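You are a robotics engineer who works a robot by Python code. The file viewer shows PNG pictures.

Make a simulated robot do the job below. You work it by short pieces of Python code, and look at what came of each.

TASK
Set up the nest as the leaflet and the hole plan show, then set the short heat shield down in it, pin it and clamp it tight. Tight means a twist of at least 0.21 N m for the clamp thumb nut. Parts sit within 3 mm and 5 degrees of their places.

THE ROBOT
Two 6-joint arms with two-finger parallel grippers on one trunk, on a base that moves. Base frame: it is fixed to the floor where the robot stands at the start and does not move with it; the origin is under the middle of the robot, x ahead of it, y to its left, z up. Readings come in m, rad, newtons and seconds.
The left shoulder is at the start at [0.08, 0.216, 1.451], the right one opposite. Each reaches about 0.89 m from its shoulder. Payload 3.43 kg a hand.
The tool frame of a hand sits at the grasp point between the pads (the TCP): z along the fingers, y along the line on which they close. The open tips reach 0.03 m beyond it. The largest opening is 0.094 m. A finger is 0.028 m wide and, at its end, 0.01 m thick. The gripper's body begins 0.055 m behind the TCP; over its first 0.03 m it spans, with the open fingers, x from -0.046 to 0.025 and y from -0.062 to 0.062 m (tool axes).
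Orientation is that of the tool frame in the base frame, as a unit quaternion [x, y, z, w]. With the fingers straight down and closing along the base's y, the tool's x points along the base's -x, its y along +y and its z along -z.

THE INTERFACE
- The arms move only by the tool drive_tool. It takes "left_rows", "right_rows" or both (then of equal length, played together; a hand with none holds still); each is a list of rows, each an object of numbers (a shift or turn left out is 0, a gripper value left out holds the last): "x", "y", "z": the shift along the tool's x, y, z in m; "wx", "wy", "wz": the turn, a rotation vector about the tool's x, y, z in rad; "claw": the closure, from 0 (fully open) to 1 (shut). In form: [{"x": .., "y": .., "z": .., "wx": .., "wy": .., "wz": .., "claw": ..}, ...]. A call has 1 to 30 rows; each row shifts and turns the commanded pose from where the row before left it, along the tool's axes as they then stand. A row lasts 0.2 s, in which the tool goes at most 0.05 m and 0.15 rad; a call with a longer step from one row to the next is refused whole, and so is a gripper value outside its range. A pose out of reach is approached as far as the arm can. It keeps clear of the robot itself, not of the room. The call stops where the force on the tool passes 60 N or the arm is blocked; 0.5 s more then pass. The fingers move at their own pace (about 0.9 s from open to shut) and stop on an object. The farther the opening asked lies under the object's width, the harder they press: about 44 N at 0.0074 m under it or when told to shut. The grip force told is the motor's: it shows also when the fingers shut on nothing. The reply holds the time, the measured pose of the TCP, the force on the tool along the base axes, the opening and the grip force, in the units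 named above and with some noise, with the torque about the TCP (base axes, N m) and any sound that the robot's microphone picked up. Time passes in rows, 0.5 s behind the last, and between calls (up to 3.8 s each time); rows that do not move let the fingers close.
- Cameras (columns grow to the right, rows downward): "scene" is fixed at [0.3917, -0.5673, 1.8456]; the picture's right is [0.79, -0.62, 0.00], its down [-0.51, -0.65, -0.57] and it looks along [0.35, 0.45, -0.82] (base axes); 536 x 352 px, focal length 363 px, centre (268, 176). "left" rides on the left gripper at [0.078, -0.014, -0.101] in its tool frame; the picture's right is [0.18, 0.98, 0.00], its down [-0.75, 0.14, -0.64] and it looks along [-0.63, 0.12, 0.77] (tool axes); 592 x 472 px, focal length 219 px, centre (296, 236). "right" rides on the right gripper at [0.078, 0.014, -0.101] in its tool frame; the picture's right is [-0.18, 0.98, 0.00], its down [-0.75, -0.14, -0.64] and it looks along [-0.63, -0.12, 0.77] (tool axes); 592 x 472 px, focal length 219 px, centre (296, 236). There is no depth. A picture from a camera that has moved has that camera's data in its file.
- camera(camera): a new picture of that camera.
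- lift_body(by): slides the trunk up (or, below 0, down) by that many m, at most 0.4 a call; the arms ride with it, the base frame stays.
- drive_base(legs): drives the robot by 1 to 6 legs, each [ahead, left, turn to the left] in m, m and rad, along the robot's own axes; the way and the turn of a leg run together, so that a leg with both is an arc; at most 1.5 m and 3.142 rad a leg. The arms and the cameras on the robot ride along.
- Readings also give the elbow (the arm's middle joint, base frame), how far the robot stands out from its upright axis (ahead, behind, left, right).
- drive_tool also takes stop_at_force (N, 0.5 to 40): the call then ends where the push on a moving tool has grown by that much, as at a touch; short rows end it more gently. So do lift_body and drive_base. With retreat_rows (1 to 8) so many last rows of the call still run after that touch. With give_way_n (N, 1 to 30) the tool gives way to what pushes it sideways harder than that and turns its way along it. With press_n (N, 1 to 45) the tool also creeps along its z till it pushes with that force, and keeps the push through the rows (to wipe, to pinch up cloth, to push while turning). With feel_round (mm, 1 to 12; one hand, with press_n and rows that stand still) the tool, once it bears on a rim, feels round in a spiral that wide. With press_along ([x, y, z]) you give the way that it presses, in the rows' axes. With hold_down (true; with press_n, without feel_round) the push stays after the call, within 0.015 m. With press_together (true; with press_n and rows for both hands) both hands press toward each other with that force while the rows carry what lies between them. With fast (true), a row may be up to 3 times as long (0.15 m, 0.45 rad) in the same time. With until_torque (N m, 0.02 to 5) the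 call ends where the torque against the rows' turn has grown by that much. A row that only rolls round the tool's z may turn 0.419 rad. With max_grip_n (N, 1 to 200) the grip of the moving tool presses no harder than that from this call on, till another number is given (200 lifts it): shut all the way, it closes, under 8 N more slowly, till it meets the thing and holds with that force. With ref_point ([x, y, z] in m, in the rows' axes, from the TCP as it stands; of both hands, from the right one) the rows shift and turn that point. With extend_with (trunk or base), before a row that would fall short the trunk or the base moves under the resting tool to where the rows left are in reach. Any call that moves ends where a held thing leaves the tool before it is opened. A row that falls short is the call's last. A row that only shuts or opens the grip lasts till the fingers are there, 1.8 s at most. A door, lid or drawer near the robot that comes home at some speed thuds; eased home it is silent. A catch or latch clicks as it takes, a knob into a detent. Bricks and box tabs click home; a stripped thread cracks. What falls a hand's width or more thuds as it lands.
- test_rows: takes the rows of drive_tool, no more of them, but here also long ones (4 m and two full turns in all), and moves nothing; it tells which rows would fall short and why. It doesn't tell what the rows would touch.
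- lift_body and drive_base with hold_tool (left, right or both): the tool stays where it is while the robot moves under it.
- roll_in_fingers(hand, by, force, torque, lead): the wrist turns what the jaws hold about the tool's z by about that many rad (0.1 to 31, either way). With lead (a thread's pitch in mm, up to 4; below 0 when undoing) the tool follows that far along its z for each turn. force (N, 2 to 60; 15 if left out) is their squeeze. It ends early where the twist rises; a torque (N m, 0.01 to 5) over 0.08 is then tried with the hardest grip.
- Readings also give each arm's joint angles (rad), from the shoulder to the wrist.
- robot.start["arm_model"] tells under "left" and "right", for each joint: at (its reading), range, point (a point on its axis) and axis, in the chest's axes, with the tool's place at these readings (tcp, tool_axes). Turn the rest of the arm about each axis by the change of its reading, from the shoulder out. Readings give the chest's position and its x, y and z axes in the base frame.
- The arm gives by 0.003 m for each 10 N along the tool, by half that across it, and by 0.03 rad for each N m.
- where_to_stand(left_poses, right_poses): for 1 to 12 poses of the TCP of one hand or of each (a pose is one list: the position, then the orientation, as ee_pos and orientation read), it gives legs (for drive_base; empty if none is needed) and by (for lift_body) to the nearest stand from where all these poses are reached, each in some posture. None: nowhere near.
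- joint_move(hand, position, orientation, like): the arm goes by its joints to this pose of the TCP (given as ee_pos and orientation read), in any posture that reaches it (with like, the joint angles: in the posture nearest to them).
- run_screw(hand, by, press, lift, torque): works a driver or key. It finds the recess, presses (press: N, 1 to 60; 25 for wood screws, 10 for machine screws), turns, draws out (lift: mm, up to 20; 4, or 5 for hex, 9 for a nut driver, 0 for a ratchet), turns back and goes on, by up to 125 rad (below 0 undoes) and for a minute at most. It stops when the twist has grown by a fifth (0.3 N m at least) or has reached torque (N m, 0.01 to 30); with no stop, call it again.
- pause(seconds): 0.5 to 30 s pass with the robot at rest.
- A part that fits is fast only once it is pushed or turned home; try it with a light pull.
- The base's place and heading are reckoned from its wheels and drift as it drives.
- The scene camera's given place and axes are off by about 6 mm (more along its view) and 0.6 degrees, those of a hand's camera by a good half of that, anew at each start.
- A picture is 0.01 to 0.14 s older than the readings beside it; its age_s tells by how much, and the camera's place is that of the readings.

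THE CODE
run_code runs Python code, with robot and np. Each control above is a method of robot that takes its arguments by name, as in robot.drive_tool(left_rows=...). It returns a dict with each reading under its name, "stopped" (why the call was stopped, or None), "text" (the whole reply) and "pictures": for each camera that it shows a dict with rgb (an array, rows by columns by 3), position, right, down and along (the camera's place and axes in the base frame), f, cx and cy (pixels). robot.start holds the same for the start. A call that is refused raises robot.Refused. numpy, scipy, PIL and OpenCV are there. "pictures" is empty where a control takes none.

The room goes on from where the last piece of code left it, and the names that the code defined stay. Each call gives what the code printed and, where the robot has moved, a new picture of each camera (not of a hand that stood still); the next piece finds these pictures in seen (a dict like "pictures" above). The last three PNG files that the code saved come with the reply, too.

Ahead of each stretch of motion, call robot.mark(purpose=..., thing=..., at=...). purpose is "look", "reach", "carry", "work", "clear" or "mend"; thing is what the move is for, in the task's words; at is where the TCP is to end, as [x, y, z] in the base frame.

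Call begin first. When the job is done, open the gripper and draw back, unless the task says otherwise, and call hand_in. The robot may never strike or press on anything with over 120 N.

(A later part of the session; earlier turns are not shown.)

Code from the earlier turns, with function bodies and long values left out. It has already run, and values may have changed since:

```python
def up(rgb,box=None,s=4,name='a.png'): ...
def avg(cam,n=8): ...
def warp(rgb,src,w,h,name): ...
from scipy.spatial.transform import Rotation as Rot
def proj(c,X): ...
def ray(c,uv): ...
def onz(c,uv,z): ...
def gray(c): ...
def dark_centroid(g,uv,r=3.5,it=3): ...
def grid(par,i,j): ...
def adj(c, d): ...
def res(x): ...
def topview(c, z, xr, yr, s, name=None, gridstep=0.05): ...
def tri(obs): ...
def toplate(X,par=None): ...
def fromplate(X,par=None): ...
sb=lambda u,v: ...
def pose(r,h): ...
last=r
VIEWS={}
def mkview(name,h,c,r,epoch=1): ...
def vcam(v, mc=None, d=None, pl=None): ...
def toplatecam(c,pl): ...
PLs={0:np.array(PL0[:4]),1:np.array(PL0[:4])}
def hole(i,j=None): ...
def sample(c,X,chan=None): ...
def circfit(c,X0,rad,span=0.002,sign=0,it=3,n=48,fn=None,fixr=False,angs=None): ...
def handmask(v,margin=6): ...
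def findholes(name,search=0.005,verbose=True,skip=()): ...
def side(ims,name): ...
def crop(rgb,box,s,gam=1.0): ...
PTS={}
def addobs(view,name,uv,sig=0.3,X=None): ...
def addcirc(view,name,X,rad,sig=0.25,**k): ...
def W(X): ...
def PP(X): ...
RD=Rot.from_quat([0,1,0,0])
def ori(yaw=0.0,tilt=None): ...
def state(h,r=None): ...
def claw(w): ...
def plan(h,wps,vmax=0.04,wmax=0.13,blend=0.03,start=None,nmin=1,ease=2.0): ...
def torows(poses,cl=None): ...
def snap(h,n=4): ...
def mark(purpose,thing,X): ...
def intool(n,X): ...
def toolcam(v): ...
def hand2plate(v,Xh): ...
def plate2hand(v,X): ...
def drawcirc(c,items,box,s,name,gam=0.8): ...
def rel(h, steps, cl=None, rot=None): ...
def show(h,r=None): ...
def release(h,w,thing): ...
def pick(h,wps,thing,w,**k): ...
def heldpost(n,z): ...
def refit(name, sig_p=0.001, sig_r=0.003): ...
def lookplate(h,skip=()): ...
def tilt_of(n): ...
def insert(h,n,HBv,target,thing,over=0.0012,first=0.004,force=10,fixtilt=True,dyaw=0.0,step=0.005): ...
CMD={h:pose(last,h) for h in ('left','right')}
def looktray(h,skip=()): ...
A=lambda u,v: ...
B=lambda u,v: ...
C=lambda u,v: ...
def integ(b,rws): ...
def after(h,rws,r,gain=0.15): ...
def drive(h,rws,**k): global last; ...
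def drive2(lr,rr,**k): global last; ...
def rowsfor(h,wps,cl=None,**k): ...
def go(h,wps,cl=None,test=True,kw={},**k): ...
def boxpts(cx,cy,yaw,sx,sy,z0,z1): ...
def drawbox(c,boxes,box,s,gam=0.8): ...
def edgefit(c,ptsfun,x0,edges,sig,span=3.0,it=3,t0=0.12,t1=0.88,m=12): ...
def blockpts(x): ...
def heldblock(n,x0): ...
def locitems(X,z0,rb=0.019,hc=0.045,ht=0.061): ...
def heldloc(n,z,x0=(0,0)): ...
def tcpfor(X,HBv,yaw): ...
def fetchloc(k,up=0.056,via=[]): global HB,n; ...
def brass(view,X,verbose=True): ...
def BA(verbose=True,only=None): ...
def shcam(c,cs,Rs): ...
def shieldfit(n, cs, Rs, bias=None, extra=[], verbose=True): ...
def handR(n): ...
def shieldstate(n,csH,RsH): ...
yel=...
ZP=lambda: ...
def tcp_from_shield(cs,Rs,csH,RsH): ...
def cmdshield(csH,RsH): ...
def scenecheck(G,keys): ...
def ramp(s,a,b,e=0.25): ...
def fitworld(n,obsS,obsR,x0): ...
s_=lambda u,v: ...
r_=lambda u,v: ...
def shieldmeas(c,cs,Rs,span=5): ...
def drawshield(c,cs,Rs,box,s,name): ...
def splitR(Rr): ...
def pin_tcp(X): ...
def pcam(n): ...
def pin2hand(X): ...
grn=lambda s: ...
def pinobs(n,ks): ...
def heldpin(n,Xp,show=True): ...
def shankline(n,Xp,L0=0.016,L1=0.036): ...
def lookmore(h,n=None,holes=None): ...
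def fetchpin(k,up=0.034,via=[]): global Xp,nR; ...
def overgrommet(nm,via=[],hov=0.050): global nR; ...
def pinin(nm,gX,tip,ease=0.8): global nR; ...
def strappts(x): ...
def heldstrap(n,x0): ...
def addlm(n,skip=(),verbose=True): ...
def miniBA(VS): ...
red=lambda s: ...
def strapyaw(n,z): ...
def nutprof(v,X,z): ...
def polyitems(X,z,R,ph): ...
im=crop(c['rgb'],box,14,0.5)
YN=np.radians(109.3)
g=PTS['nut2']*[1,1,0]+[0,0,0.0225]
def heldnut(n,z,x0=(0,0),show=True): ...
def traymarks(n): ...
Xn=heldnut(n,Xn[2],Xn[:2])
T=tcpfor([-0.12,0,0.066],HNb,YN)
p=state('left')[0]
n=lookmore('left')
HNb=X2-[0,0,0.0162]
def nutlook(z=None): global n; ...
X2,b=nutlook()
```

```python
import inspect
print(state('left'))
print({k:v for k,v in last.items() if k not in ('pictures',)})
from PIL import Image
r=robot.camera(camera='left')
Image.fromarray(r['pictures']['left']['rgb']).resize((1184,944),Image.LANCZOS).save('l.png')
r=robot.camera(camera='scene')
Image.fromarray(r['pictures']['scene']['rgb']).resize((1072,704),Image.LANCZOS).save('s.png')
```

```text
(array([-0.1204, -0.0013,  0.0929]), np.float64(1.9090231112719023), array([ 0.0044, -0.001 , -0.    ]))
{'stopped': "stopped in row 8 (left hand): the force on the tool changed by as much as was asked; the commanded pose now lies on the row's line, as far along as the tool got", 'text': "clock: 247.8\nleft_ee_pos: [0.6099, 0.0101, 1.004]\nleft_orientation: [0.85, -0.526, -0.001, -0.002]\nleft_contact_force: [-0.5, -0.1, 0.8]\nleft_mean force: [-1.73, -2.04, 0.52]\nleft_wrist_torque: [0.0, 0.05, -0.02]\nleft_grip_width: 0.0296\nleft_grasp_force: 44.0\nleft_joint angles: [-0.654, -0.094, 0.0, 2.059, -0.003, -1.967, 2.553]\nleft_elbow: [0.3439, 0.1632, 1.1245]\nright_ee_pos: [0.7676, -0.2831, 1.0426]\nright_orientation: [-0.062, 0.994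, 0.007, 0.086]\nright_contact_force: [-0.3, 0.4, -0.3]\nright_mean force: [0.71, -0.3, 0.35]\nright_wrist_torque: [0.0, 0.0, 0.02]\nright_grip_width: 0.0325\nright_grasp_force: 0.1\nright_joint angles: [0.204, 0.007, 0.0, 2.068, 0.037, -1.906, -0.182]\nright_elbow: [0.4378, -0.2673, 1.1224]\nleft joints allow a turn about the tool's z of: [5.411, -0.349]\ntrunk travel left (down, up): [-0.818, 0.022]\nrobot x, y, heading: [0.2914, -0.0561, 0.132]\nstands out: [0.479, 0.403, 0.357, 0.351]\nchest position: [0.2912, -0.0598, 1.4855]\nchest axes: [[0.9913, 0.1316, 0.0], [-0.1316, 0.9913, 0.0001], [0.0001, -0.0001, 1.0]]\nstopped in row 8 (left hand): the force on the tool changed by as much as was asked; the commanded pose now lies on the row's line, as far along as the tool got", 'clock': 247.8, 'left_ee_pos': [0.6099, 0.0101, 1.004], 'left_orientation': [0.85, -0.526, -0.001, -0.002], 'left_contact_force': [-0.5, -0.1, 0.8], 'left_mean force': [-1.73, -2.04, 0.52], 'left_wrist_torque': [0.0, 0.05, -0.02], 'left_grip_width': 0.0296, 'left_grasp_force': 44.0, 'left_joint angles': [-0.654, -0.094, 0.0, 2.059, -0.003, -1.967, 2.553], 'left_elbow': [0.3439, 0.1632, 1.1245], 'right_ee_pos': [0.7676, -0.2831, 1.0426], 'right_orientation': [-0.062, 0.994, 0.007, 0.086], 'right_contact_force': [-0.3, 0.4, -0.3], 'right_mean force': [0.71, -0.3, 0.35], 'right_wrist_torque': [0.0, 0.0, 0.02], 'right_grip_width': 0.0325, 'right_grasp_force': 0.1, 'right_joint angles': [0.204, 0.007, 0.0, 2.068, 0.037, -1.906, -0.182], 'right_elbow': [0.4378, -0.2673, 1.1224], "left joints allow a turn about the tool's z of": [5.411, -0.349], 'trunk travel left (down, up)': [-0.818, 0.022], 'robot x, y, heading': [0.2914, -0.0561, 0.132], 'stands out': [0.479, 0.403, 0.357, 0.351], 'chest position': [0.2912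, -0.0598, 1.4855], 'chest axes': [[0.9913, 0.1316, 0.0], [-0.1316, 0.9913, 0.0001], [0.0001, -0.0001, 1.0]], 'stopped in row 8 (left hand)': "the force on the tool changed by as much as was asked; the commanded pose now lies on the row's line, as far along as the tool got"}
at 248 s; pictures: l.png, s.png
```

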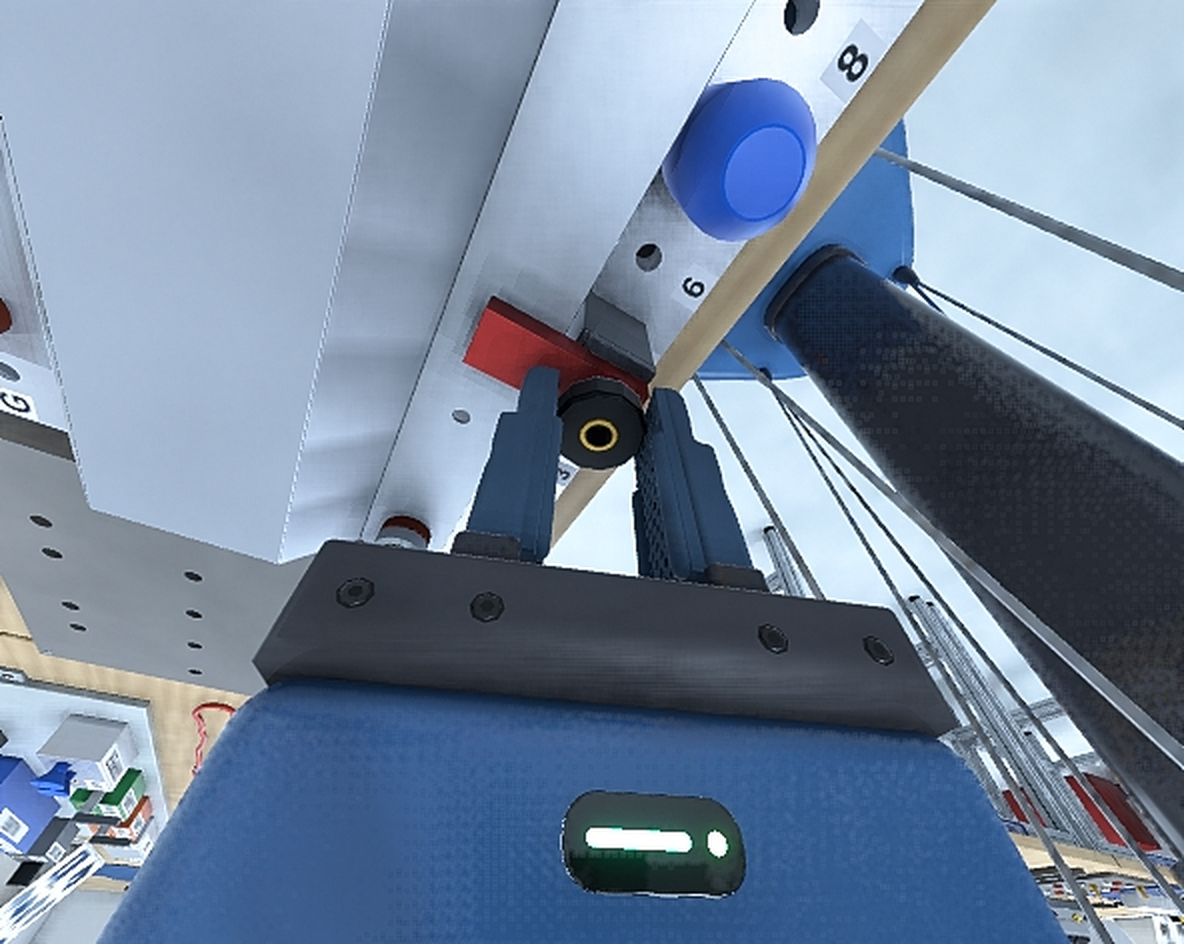

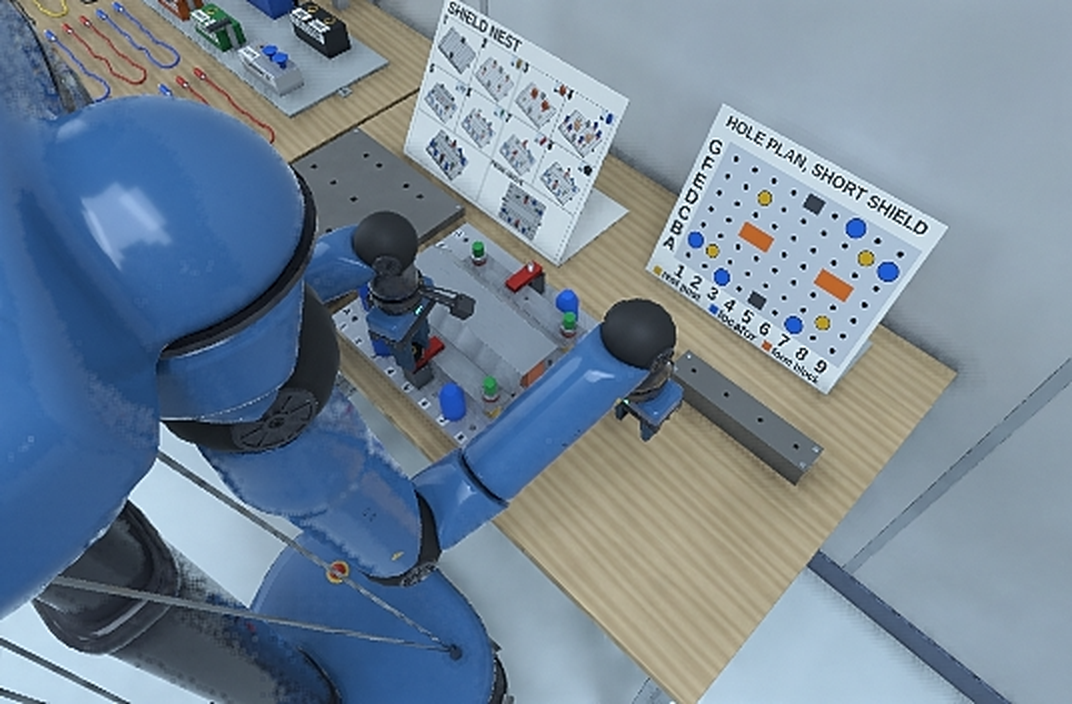

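```python
p0=state('left')[0]
mark('work','clamp thumb nut',[p0[0],p0[1],0.0877])
rows=[{'wz':0.2}]+[{'wz':0.4}]*8+[{'wz':0.2}]
r=drive('left',rows,press_n=4,until_torque=0.2)
print(r['text']); print(p0,state('left'))
X2,b=nutlook()
```

```text
left t=250.6 p [-0.1199  0.0012  0.0926] yaw -1.6951 tilt [0. 0.] F [-1.1  3.   3.9] T [-0.05  0.01  0.02] w 0.0296 g 44.4 chestz 1.4856 stop: None
    meas-cmd [ 0.5  2.6 -0.3  1.3  0.3 -3.1]
clock: 250.6
left_ee_pos: [0.6101, 0.0127, 1.0037]
left_orientation: [0.707, 0.707, 0.0, 0.0]
left_contact_force: [-1.5, 2.8, 3.9]
left_wrist_torque: [-0.05, 0.0, 0.02]
left_grip_width: 0.0296
left_grasp_force: 44.4
left_joint angles: [-0.651, -0.098, 0.0, 2.059, 0.0, -1.963, -1.052]
left_elbow: [0.3422, 0.1642, 1.1217]
right_ee_pos: [0.7677, -0.2811, 1.0433]
right_orientation: [-0.062, 0.994, 0.007, 0.086]
right_contact_force: [-0.8, -0.3, 0.1]
right_wrist_torque: [-0.02, 0.01, -0.01]
right_grip_width: 0.0325
right_grasp_force: 0.0
right_joint angles: [0.204, 0.007, 0.0, 2.068, 0.037, -1.906, -0.182]
right_elbow: [0.4378, -0.2673, 1.1224]
left joints allow a turn about the tool's z of: [1.92, -4.014]
trunk travel left (down, up): [-0.818, 0.022]
robot x, y, heading: [0.2914, -0.0561, 0.132]
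stands out: [0.479, 0.403, 0.357, 0.351]
chest position: [0.2912, -0.0587, 1.4856]
chest axes: [[0.9913, 0.1316, 0.0], [-0.1316, 0.9913, -0.0006], [-0.0001, 0.0006, 1.0]]
[-0.1204 -0.0013  0.0929] (array([-0.1199,  0.0012,  0.0926]), np.float64(-1.6950793940517799), array([ 0.,  0., -0.]))
Traceback (most recent call last):
  File "code90", line 6, in <module>
    X2,b=nutlook()
         ~~~~~~~^^
  File "code88", line 7, in nutlook
    n=lookmore('left'); addlm(n,verbose=False)
  File "code66", line 19, in lookmore
    nm=rows[i]+str(j+1)
       ~~~~~~~^~~~~~~~~
TypeError: unsupported operand type(s) for +: 'dict' and 'str'
at 251 s; pictures: scene, left
```

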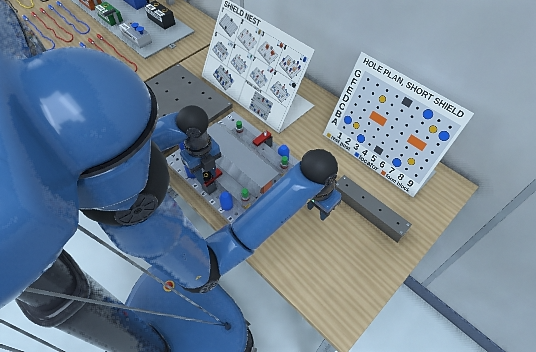

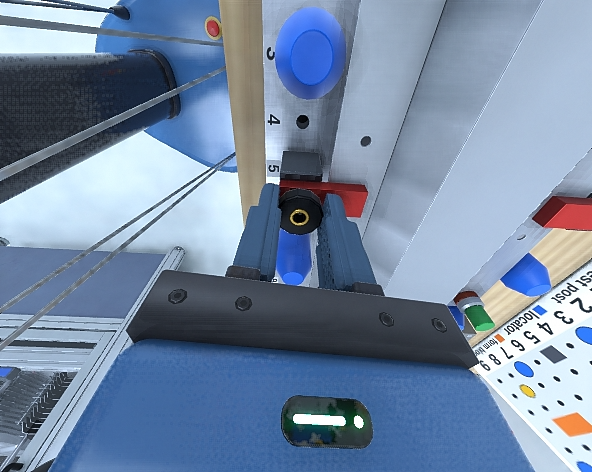

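```python
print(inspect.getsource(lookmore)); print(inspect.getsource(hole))
rows='ABCDEFG'
print(hole('A5'),hole('G5'),hole('B2'))
X2,b=nutlook()
im=Image.fromarray(avg('left',4)['rgb'] if isinstance(avg('left',1),dict) else avg('left',4))
im.crop((230,130,390,260)).resize((1280,1040),Image.LANCZOS).save('b.png')
```

```text
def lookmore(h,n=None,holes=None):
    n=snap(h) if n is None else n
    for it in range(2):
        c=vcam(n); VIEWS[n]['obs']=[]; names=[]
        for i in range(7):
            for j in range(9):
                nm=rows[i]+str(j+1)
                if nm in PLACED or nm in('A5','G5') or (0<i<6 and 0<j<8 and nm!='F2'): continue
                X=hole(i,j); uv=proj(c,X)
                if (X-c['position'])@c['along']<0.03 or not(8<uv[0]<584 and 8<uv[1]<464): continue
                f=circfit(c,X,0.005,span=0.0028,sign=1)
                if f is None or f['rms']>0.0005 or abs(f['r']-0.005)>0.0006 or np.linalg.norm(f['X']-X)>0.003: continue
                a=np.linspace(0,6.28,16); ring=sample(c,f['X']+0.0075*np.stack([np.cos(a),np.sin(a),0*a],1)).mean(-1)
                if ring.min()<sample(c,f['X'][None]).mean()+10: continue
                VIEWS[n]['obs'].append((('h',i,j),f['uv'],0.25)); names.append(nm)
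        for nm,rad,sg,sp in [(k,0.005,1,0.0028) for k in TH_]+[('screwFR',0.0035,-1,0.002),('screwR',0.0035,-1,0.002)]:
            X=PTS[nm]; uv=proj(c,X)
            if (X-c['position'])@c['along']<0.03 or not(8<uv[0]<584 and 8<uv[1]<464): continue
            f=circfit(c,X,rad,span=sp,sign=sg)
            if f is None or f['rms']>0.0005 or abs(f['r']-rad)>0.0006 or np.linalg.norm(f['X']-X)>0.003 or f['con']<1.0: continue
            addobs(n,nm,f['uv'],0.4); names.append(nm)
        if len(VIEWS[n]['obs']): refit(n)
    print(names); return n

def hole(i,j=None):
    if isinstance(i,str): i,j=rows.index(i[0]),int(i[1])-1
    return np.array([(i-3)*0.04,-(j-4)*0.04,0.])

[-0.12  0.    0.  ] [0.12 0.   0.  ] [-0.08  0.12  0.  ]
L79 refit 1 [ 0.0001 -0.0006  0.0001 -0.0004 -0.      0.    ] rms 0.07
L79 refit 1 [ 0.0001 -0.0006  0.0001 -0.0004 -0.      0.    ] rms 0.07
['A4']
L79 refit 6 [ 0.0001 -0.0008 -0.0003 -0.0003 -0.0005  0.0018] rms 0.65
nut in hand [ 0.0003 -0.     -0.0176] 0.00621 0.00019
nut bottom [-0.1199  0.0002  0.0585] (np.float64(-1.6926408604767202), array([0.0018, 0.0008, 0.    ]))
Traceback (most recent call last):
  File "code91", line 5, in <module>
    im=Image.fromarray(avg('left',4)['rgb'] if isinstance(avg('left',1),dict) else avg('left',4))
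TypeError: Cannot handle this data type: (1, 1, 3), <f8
at 251 s; pictures: a.png
```

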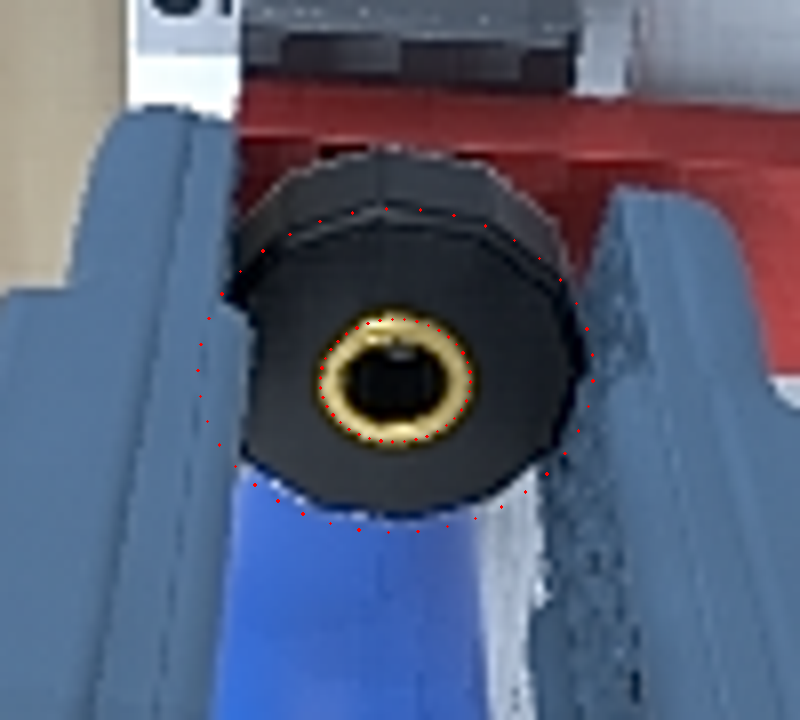

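```python
mark('work','clamp thumb nut',[-0.12,0,0.0877])
r=drive('left',rel('left',[(0.0002,0.0013,0)]))
r=robot.roll_in_fingers(hand='left',by=31,lead=1.25,torque=0.3)
last=r; CMD['left']=pose(last,'left')
print(r['text']); print(state('left'))
```

```text
left t=251.1 p [-0.1199  0.0012  0.0926] yaw -1.6979 tilt [0. 0.] F [-0.2  1.1  3.9] T [-0.03  0.01  0.04] w 0.0296 g 44.4 chestz 1.4857 stop: None
    meas-cmd [ 0.3  1.3 -0.3  1.3  0.3 -5.9]
clock: 313.5
left_ee_pos: [0.6096, 0.011, 1.0]
left_orientation: [1.0, -0.002, 0.001, 0.007]
left_contact_force: [0.5, -0.2, 0.0]
left_mean force: [0.06, 0.01, 0.24]
left_wrist_torque: [0.01, 0.01, -0.04]
left_grip_width: 0.0477
left_grasp_force: 0.0
left_joint angles: [-0.642, -0.106, 0.0, 2.056, 0.012, -1.943, -2.632]
left_elbow: [0.341, 0.1699, 1.12]
right_ee_pos: [0.768, -0.2818, 1.0429]
right_orientation: [-0.064, 0.994, 0.007, 0.086]
right_contact_force: [0.3, -0.3, 0.0]
right_mean force: [-0.32, 0.03, -0.18]
right_wrist_torque: [-0.02, -0.01, -0.01]
right_grip_width: 0.0325
right_grasp_force: 0.1
right_joint angles: [0.204, 0.007, 0.0, 2.068, 0.037, -1.908, -0.182]
right_elbow: [0.4378, -0.2673, 1.1224]
trunk travel left (down, up): [-0.818, 0.022]
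robot x, y, heading: [0.2914, -0.0561, 0.132]
stands out: [0.479, 0.403, 0.357, 0.351]
chest position: [0.2911, -0.06, 1.4856]
chest axes: [[0.9913, 0.1315, -0.0002], [-0.1315, 0.9913, 0.0], [0.0002, 0.0, 1.0]]
fingers rolled: 17.279
strokes: 7
(array([-0.1206, -0.0004,  0.0889]), np.float64(3.013323782816322), array([-0.0141, -0.0002, -0.    ]))
at 314 s; pictures: scene, left
```

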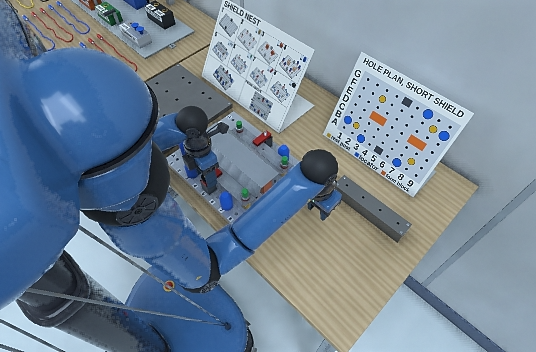

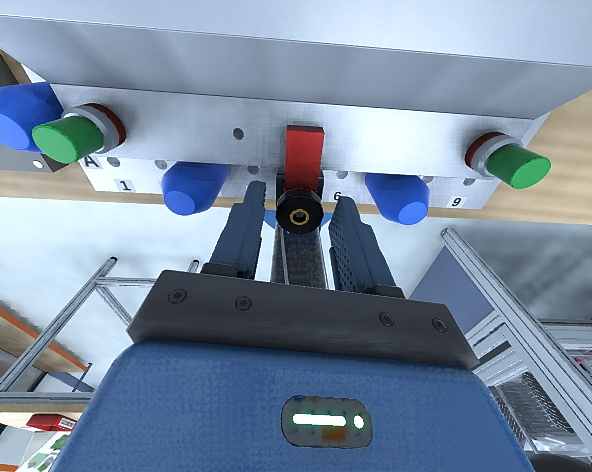

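```python
print(r['stopped'])
n=lookmore('left'); addlm(n,verbose=False)
if VIEWS[n]['obs']: refit(n)
tc=toolcam(n)
for z in (-0.0176,-0.016,-0.014):
    X2=heldnut(n,z,(0,0)); print(hand2plate(n,X2))
X2=heldnut(n,-0.0176,(0,0))
up(VIEWS[n]['pic']['rgb'] if 'pic' in VIEWS[n] else vcam(n)['rgb'],(240,110,360,250),8,'b.png')
```

```text
None
L80 refit 2 [ 0.0009  0.0011 -0.0001  0.0002 -0.0005  0.0003] rms 0.47
L80 refit 2 [ 0.0009  0.0011 -0.0001  0.0002 -0.0005  0.0003] rms 0.47
['A1', 'screwR']
L80 refit 7 [ 0.0005  0.0004 -0.0002  0.0032 -0.0065  0.0017] rms 1.41
nut in hand [-0.0001 -0.     -0.0176] 0.00626 0.00011
[-0.1198 -0.0003  0.0711]
nut in hand [-0.0012 -0.0003 -0.016 ] 0.00618 0.0001
[-0.1187 -0.0001  0.0727]
nut in hand [-0.0026 -0.0006 -0.014 ] 0.00607 0.0001
[-0.1173 -0.      0.0748]
nut in hand [-0.0001 -0.     -0.0176] 0.00626 0.00011
at 314 s; pictures: a.png, b.png
```

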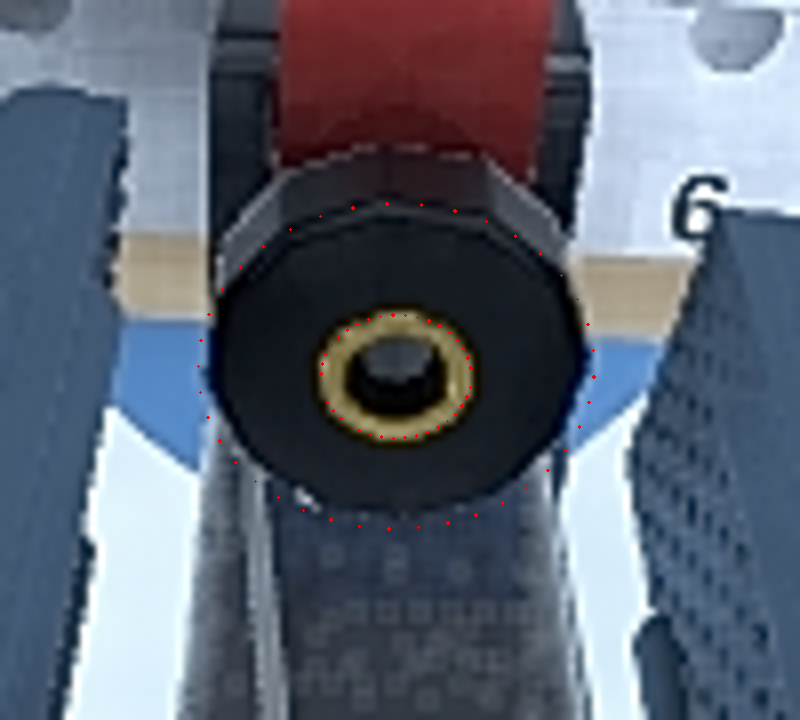

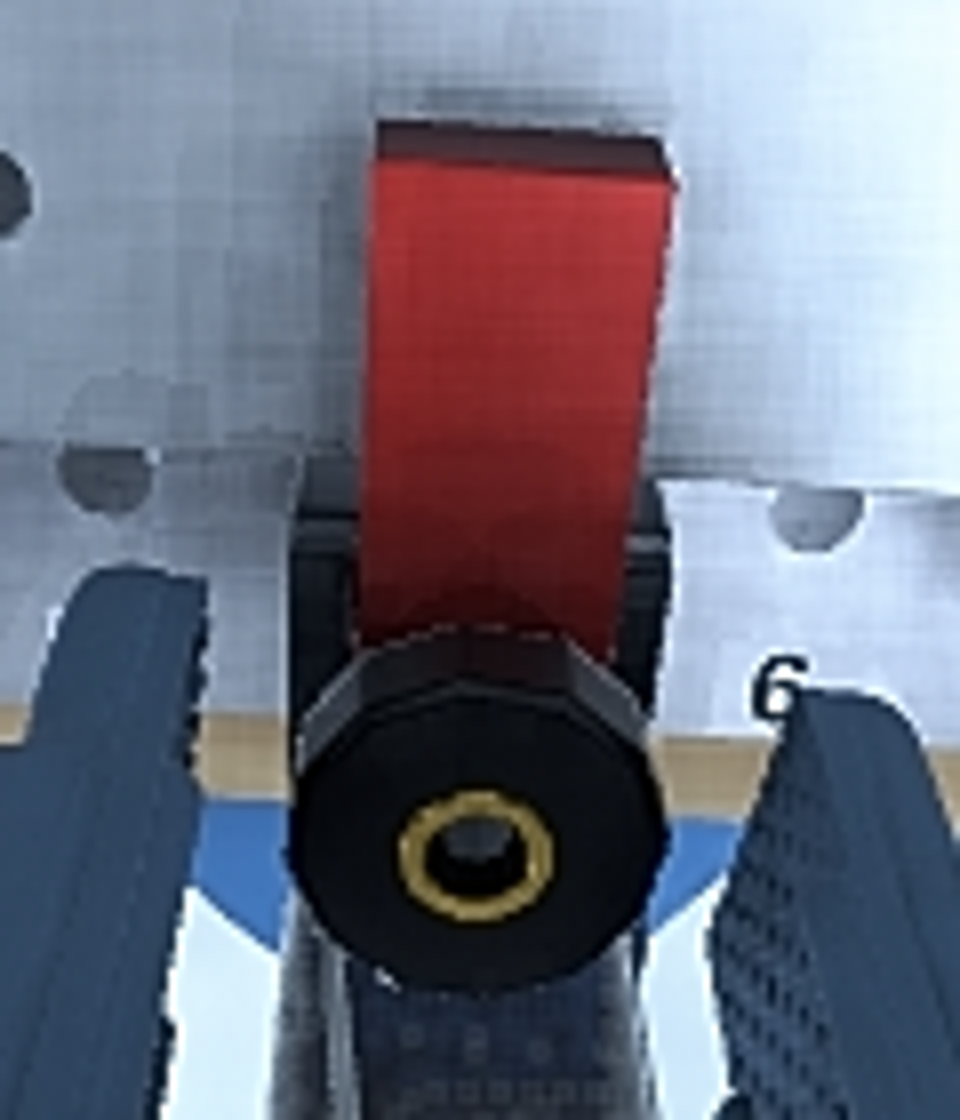

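```python
r=robot.roll_in_fingers(hand='left',by=15,lead=1.25,torque=0.3)
last=r; CMD['left']=pose(last,'left')
print(r['text']); print(state('left'), r['stopped'])
```

```text
clock: 360.8
left_ee_pos: [0.6107, 0.0122, 0.9982]
left_orientation: [0.716, 0.698, -0.003, 0.003]
left_contact_force: [-0.6, -0.2, 0.1]
left_mean force: [0.22, -0.18, 0.1]
left_wrist_torque: [-0.01, 0.0, 0.0]
left_grip_width: 0.0473
left_grasp_force: 0.0
left_joint angles: [-0.644, -0.105, 0.0, 2.046, 0.01, -1.939, -1.08]
left_elbow: [0.341, 0.1699, 1.12]
right_ee_pos: [0.768, -0.2818, 1.0429]
right_orientation: [-0.064, 0.994, 0.007, 0.086]
right_contact_force: [-0.4, 0.6, 0.7]
right_mean force: [-0.12, -0.03, 0.21]
right_wrist_torque: [0.02, 0.02, -0.03]
right_grip_width: 0.0325
right_grasp_force: 0.0
right_joint angles: [0.204, 0.007, 0.0, 2.068, 0.037, -1.908, -0.182]
right_elbow: [0.4378, -0.2673, 1.1224]
trunk travel left (down, up): [-0.818, 0.022]
robot x, y, heading: [0.2914, -0.0561, 0.132]
stands out: [0.479, 0.403, 0.357, 0.351]
chest position: [0.2912, -0.06, 1.4856]
chest axes: [[0.9913, 0.1315, -0.0002], [-0.1315, 0.9913, 0.0], [0.0002, 0.0, 1.0]]
fingers rolled: 5.707
strokes: 5
stopped: the twist at the wrist rose to the torque asked for
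(array([-0.1194,  0.0007,  0.0871]), np.float64(-1.7205381660455374), array([-0.0084,  0.0012,  0.    ])) the twist at the wrist rose to the torque asked for
at 361 s; pictures: scene, left
```

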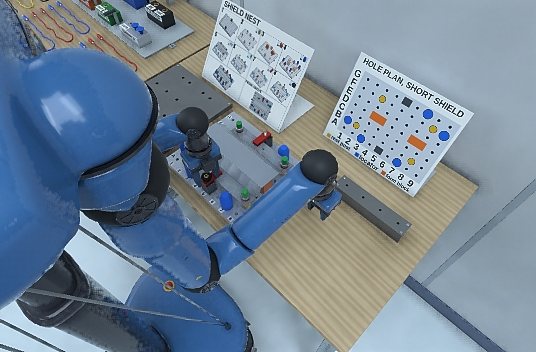

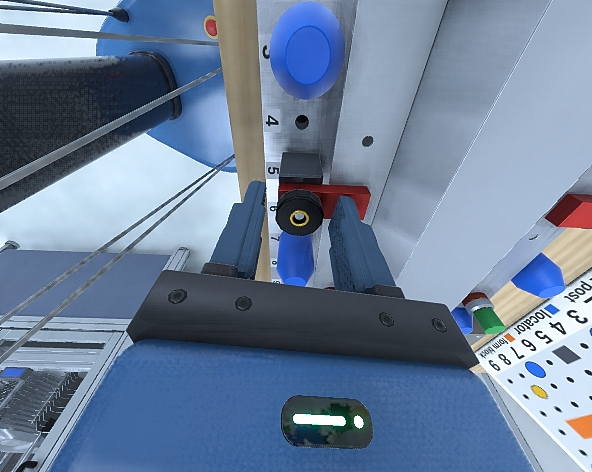

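```python
n=lookmore('left'); addlm(n,verbose=False)
if VIEWS[n]['obs']: refit(n)
for z in (-0.018,-0.017,-0.016):
    X2=heldnut(n,z,(0,0)); print(hand2plate(n,X2))
up(vcam(n)['rgb'],(250,130,390,260),8,'b.png')
print(PTS['nut1'],PTS['nut2'])
```

```text
L81 refit 1 [-0.0005 -0.0003  0.0001 -0.0002  0.0004  0.0002] rms 0.08
L81 refit 1 [-0.0005 -0.0003  0.0001 -0.0002  0.0004  0.0002] rms 0.08
['A4']
L81 refit 6 [-0.0003 -0.0008 -0.001   0.001   0.0004  0.0008] rms 0.74
nut in hand [ 0.0012  0.0002 -0.018 ] 0.00634 0.00016
[-0.1199 -0.0014  0.0681]
nut in hand [ 0.0005  0.     -0.017 ] 0.00629 0.00016
[-0.1199 -0.0007  0.0691]
nut in hand [-0.0002 -0.0001 -0.016 ] 0.00624 0.00015
[-0.12    0.0001  0.0701]
[-0.1038  0.4982  0.0042] [-0.0907  0.4311  0.0042]
at 361 s; pictures: a.png, b.png
```

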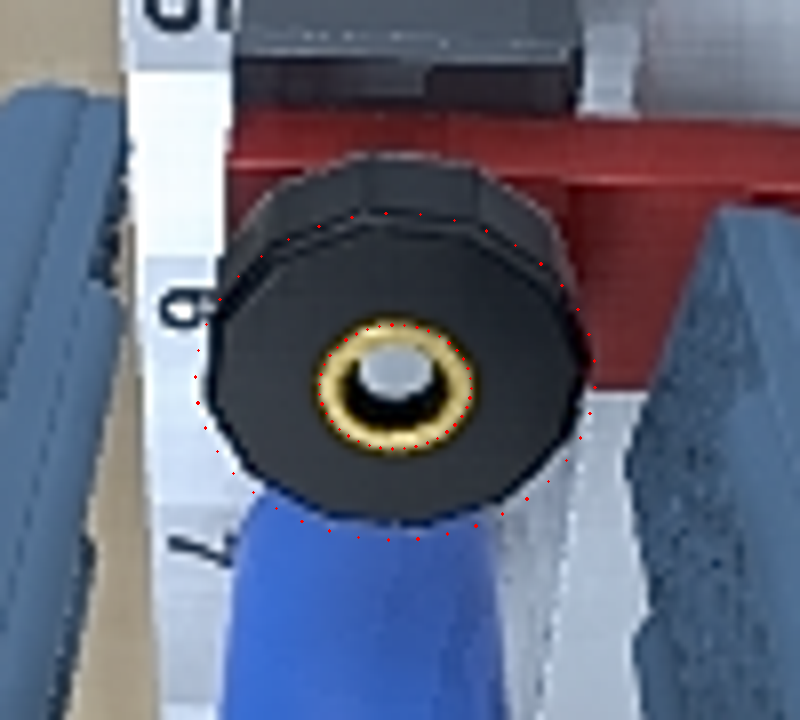

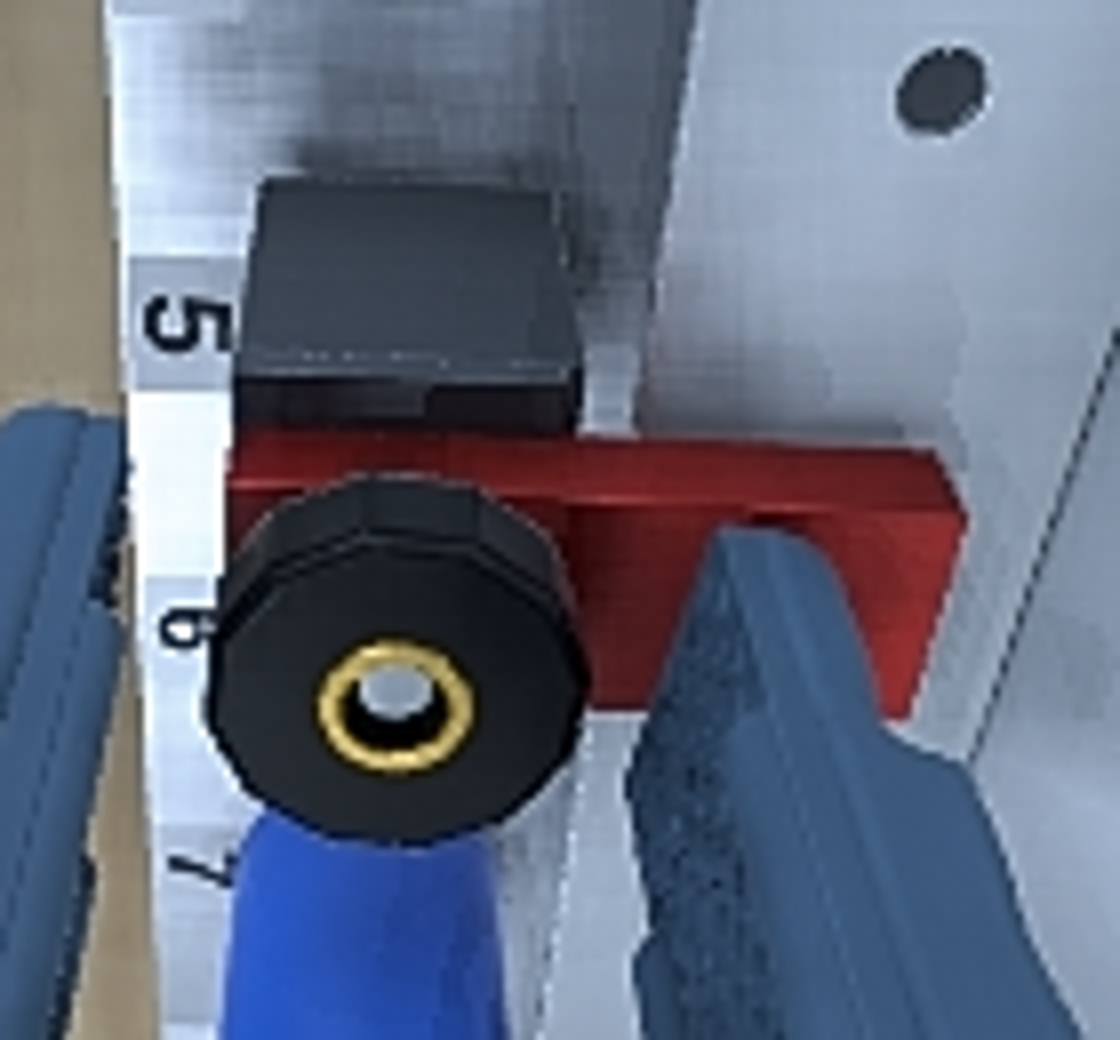

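```python
print([k for k in PTS.keys()])
print(list(VIEWS.keys())[-12:], list(VIEWS.keys())[:6])
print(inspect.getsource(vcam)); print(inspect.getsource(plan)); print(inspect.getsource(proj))
S=avg('scene',4)
up(S['rgb'],(180,0,500,220),4,'s.png')
print({k:S[k] for k in S if k!='rgb'})
```

```text
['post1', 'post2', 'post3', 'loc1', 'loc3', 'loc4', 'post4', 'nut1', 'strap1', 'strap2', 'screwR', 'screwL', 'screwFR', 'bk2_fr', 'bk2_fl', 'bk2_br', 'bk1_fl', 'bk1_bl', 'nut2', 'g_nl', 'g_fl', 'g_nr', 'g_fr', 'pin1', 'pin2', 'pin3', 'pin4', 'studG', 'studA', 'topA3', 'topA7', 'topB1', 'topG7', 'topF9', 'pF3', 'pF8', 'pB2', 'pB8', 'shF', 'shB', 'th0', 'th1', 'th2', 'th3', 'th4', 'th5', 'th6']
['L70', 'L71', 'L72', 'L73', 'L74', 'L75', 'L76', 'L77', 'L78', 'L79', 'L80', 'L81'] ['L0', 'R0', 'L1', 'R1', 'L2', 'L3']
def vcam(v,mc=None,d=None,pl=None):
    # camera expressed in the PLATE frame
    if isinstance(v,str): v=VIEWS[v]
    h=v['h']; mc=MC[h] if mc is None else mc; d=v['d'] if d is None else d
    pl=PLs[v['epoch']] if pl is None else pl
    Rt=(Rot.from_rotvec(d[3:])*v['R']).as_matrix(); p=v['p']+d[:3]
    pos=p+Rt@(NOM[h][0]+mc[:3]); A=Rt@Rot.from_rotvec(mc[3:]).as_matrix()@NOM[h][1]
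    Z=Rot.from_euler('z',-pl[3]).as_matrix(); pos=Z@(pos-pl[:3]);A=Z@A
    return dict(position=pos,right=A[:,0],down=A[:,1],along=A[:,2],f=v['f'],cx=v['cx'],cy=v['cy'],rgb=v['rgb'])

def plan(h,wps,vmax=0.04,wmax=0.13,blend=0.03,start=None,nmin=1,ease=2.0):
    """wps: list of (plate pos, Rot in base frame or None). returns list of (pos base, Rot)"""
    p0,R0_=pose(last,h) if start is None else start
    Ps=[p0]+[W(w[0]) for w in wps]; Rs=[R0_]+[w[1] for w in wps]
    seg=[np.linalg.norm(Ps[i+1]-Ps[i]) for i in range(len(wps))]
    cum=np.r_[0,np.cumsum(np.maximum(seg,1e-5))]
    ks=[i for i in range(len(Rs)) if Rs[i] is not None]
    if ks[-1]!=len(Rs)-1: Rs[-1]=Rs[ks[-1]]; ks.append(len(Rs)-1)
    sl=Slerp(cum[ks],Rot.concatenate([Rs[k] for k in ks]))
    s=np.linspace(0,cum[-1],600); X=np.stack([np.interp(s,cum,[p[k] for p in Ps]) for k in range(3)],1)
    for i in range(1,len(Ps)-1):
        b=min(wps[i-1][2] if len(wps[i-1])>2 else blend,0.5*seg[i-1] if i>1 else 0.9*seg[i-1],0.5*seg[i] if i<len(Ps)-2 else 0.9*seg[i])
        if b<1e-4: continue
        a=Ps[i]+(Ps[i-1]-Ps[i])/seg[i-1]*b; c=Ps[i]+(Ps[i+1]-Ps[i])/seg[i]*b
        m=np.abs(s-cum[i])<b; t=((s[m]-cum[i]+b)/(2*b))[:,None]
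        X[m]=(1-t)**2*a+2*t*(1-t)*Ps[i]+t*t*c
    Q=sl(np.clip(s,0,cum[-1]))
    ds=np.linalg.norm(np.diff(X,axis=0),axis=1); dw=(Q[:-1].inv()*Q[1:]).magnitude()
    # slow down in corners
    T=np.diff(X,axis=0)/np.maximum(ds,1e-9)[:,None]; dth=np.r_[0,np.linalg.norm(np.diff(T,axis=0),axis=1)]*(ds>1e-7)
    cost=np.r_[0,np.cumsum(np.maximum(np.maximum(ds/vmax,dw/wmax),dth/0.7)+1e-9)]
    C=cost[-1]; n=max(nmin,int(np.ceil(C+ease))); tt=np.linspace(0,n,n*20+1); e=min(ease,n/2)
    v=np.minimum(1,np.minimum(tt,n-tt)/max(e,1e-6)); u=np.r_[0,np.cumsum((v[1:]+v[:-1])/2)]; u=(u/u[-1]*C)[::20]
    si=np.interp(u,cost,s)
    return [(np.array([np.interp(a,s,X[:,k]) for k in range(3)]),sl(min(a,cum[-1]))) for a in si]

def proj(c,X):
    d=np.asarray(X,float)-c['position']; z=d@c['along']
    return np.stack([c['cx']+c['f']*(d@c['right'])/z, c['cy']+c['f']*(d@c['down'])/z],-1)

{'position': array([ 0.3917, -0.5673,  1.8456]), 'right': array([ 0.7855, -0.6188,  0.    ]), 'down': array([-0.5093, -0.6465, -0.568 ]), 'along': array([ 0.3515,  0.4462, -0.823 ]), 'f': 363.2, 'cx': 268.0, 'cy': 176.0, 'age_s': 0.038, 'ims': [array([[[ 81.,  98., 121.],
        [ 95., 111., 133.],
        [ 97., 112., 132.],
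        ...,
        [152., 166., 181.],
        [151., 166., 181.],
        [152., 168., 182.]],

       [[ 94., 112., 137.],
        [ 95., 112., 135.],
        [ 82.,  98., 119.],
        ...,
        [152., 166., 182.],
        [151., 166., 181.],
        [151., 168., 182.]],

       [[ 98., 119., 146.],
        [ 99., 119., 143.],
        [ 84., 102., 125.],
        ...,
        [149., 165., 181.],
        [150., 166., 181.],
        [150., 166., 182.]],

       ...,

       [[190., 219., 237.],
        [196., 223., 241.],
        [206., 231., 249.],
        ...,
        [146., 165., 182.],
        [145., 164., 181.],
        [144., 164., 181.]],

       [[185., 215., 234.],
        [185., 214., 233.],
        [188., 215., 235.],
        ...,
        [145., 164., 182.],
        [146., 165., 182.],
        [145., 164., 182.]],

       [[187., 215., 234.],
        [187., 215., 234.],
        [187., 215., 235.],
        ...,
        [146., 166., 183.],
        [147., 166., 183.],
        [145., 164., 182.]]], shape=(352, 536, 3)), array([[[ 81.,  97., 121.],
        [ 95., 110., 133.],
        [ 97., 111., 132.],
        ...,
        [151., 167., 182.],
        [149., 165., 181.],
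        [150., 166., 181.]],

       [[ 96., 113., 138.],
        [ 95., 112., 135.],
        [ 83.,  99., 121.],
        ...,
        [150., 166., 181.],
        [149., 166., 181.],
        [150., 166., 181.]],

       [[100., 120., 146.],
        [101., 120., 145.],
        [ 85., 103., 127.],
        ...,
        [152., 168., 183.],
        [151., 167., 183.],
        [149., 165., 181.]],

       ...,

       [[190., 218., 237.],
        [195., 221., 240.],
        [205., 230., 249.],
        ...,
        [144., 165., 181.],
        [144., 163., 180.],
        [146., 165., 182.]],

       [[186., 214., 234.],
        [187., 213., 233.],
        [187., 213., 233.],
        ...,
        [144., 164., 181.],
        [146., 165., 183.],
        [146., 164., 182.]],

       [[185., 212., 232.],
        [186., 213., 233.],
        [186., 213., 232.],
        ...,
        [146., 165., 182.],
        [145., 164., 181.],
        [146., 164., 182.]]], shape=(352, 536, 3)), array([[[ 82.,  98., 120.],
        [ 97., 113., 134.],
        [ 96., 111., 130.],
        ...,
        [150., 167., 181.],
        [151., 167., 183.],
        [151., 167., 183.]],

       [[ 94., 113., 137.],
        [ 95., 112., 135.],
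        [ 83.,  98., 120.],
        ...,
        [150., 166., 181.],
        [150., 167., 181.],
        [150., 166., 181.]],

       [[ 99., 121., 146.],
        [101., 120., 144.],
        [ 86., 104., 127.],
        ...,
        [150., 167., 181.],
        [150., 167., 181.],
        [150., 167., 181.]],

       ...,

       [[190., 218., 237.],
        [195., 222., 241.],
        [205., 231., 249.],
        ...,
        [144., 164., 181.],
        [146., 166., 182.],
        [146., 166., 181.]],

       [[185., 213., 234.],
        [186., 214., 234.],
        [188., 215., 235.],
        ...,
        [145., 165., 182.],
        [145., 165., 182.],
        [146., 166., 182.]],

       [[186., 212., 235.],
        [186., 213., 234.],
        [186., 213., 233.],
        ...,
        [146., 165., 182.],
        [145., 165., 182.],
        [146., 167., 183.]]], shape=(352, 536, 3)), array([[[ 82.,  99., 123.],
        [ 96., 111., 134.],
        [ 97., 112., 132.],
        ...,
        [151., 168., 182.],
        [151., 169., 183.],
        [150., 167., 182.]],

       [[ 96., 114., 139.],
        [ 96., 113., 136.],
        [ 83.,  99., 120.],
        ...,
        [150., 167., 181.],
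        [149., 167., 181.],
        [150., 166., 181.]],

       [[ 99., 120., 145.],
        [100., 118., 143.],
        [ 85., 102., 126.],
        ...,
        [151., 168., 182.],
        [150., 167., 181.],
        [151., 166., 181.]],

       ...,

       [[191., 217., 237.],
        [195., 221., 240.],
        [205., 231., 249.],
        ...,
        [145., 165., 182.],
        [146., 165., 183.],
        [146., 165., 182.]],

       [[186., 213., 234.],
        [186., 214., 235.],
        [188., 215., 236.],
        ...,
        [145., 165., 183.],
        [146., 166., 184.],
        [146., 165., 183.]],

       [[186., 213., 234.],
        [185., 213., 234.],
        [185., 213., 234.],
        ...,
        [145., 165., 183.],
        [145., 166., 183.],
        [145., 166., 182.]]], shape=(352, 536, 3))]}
at 361 s; pictures: s.png
```

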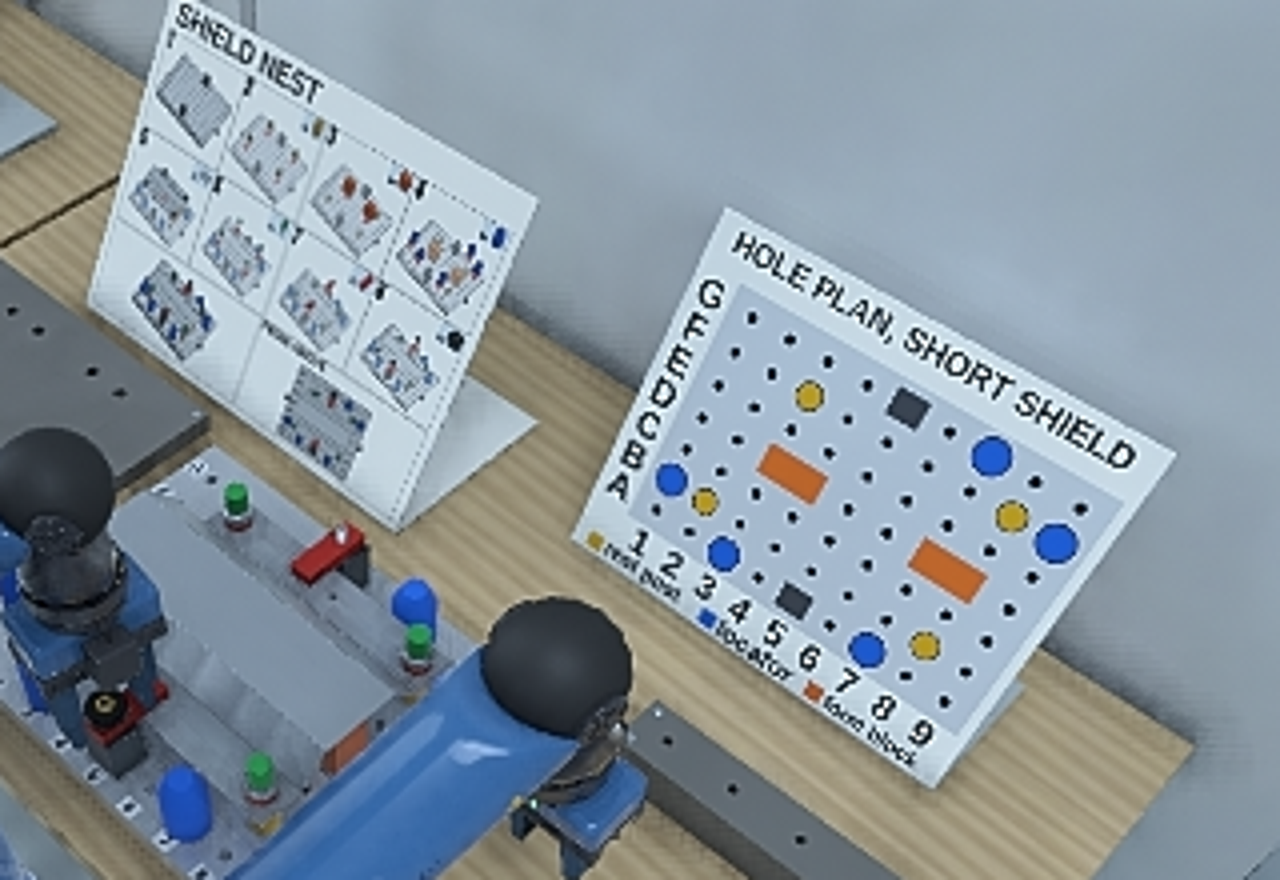

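```python
def sray(u,v):
    d=S['along']+S['right']*(u-S['cx'])/S['f']+S['down']*(v-S['cy'])/S['f']
    o=PP(S['position']); return o,PP(S['position']+d)-o
def atz(u,v,z):
    o,d=sray(u,v); return o+d*(z-o[2])/d[2]
def aty(u,v,y):
    o,d=sray(u,v); return o+d*(y-o[1])/d[1]
print('stud G check',atz(180+342/4,528/4,0.066), 'nut A',atz(180+106/4,705/4,0.070))
for zt in (-0.02,-0.03,-0.04):
    br=atz(279.5,133.2,zt); bl=atz(202,75.7,zt); e=(bl-br)/np.linalg.norm(bl-br)
    o,d=sray(314.5,50.5); t=((br-o)@e)/(d@e); tr=o+t*d
    print(zt,'leaflet',br,bl,tr)
    b1=atz(180+571/4,538/4,zt); b2=atz(180+933/4,788/4,zt); e=(b2-b1)/np.linalg.norm(b2-b1)
    o,d=sray(180+728/4,207/4); t=((b1-o)@e)/(d@e); print('   plan',b1,b2,o+t*d)
```

```text
stud G check [ 0.133  -0.0012  0.066 ] nut A [-0.1096 -0.002   0.07  ]
-0.02 leaflet [ 0.2168  0.0143 -0.02  ] [ 0.2192  0.4389 -0.02  ] [0.3603 0.0135 0.2426]
   plan [ 0.3179 -0.0964 -0.02  ] [ 0.3178 -0.4566 -0.02  ] [ 0.4498 -0.0964  0.2482]
-0.03 leaflet [ 0.2234  0.0202 -0.03  ] [ 0.2258  0.4492 -0.03  ] [0.3683 0.0194 0.2354]
   plan [ 0.3255 -0.0917 -0.03  ] [ 0.3255 -0.4557 -0.03  ] [ 0.4588 -0.0917  0.241 ]
-0.04 leaflet [ 0.2299  0.0261 -0.04  ] [ 0.2324  0.4595 -0.04  ] [0.3764 0.0253 0.2281]
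   plan [ 0.3331 -0.087  -0.04  ] [ 0.3331 -0.4547 -0.04  ] [ 0.4678 -0.087   0.2338]
at 361 s; pictures: none, as the robot has not moved
```

```python
g=PTS['nut1']*[1,1,0]+[0,0,0.0225]; yw=np.radians(4.7)
p=state('left')[0]; y0=state('left')[1]
wps=[(np.array([p[0],p[1],0.106]),ori(y0),0.006),(np.array([-0.142,0.12,0.106]),None,0.04),(g+[0,0,0.06],ori(yw),0.035),(g,ori(yw))]
rw=rowsfor('left',wps,claw(0.046)); print(len(rw)); print(robot.test_rows(left_rows=rw)['text'])
pl=plan('left',wps,start=CMD['left'])
for q,Q in pl: print(np.round(PP(q),4), round(float(np.degrees((Rot.from_euler('z',-PLs[1][3])*Q*RD.inv()).as_rotvec()[2])),1))
```

```text
21
every row is in reach
[-0.1194  0.0007  0.0871] -98.6
[-0.1194  0.0007  0.0966] -98.6
[-0.1195  0.0014  0.1036] -98.6
[-0.1199  0.0036  0.1055] -98.1
[-0.1227  0.0184  0.106 ] -94.9
[-0.1292  0.0523  0.106 ] -87.8
[-0.1355  0.0862  0.106 ] -80.7
[-0.1391  0.1202  0.1054] -73.6
[-0.1385  0.1544  0.1039] -66.5
[-0.1351  0.1886  0.1017] -59.4
[-0.1316  0.2229  0.0996] -52.3
[-0.1281  0.2572  0.0975] -45.2
[-0.1247  0.2914  0.0953] -38.1
[-0.1212  0.3257  0.0932] -31.0
[-0.1178  0.36    0.0911] -23.9
[-0.1143  0.3942  0.089 ] -16.8
[-0.1108  0.4285  0.0868] -9.7
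[-0.1074  0.4628  0.0847] -2.6
[-0.1049  0.4869  0.0767] 3.7
[-0.1039  0.497   0.0593] 4.7
[-0.1038  0.4982  0.032 ] 4.7
[-0.1038  0.4982  0.0225] 4.7
at 361 s; pictures: scene
```

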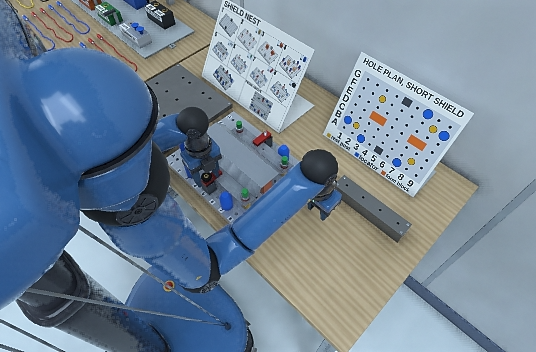

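```python
wps=[(np.array([p[0],p[1],0.106]),ori(y0),0.006),(np.array([-0.142,0.12,0.106]),None,0.04),(g+[0,0,0.06],ori(yw),0.03),(g,ori(yw))]
mark('reach','second clamp thumb nut',g)
r=go('left',wps,cl=claw(0.047))
n=snap('left'); traymarks(n); Xn=plate2hand(n,PTS['nut1']); print('expected',Xn); Xn=heldnut(n,Xn[2],Xn[:2])
```

```text
left t=365.6 p [-0.1036  0.4971  0.022 ] yaw 0.0780 tilt [-0.0019  0.004 ] F [-0.2 -0.4  0.4] T [ 0.02 -0.    0.05] w 0.0473 g 0.1 chestz 1.4857 stop: None
    meas-cmd [ 0.2 -1.1 -0.5 -1.9  4.  -4. ]
L82 refit 3 [-0.0002  0.0005 -0.      0.0004  0.0001 -0.    ] rms 0.1
expected [ 0.0001  0.0006 -0.0178]
nut in hand [-0.      0.0006 -0.0178] 0.00627 0.00016
at 366 s; pictures: scene, left, a.png
```

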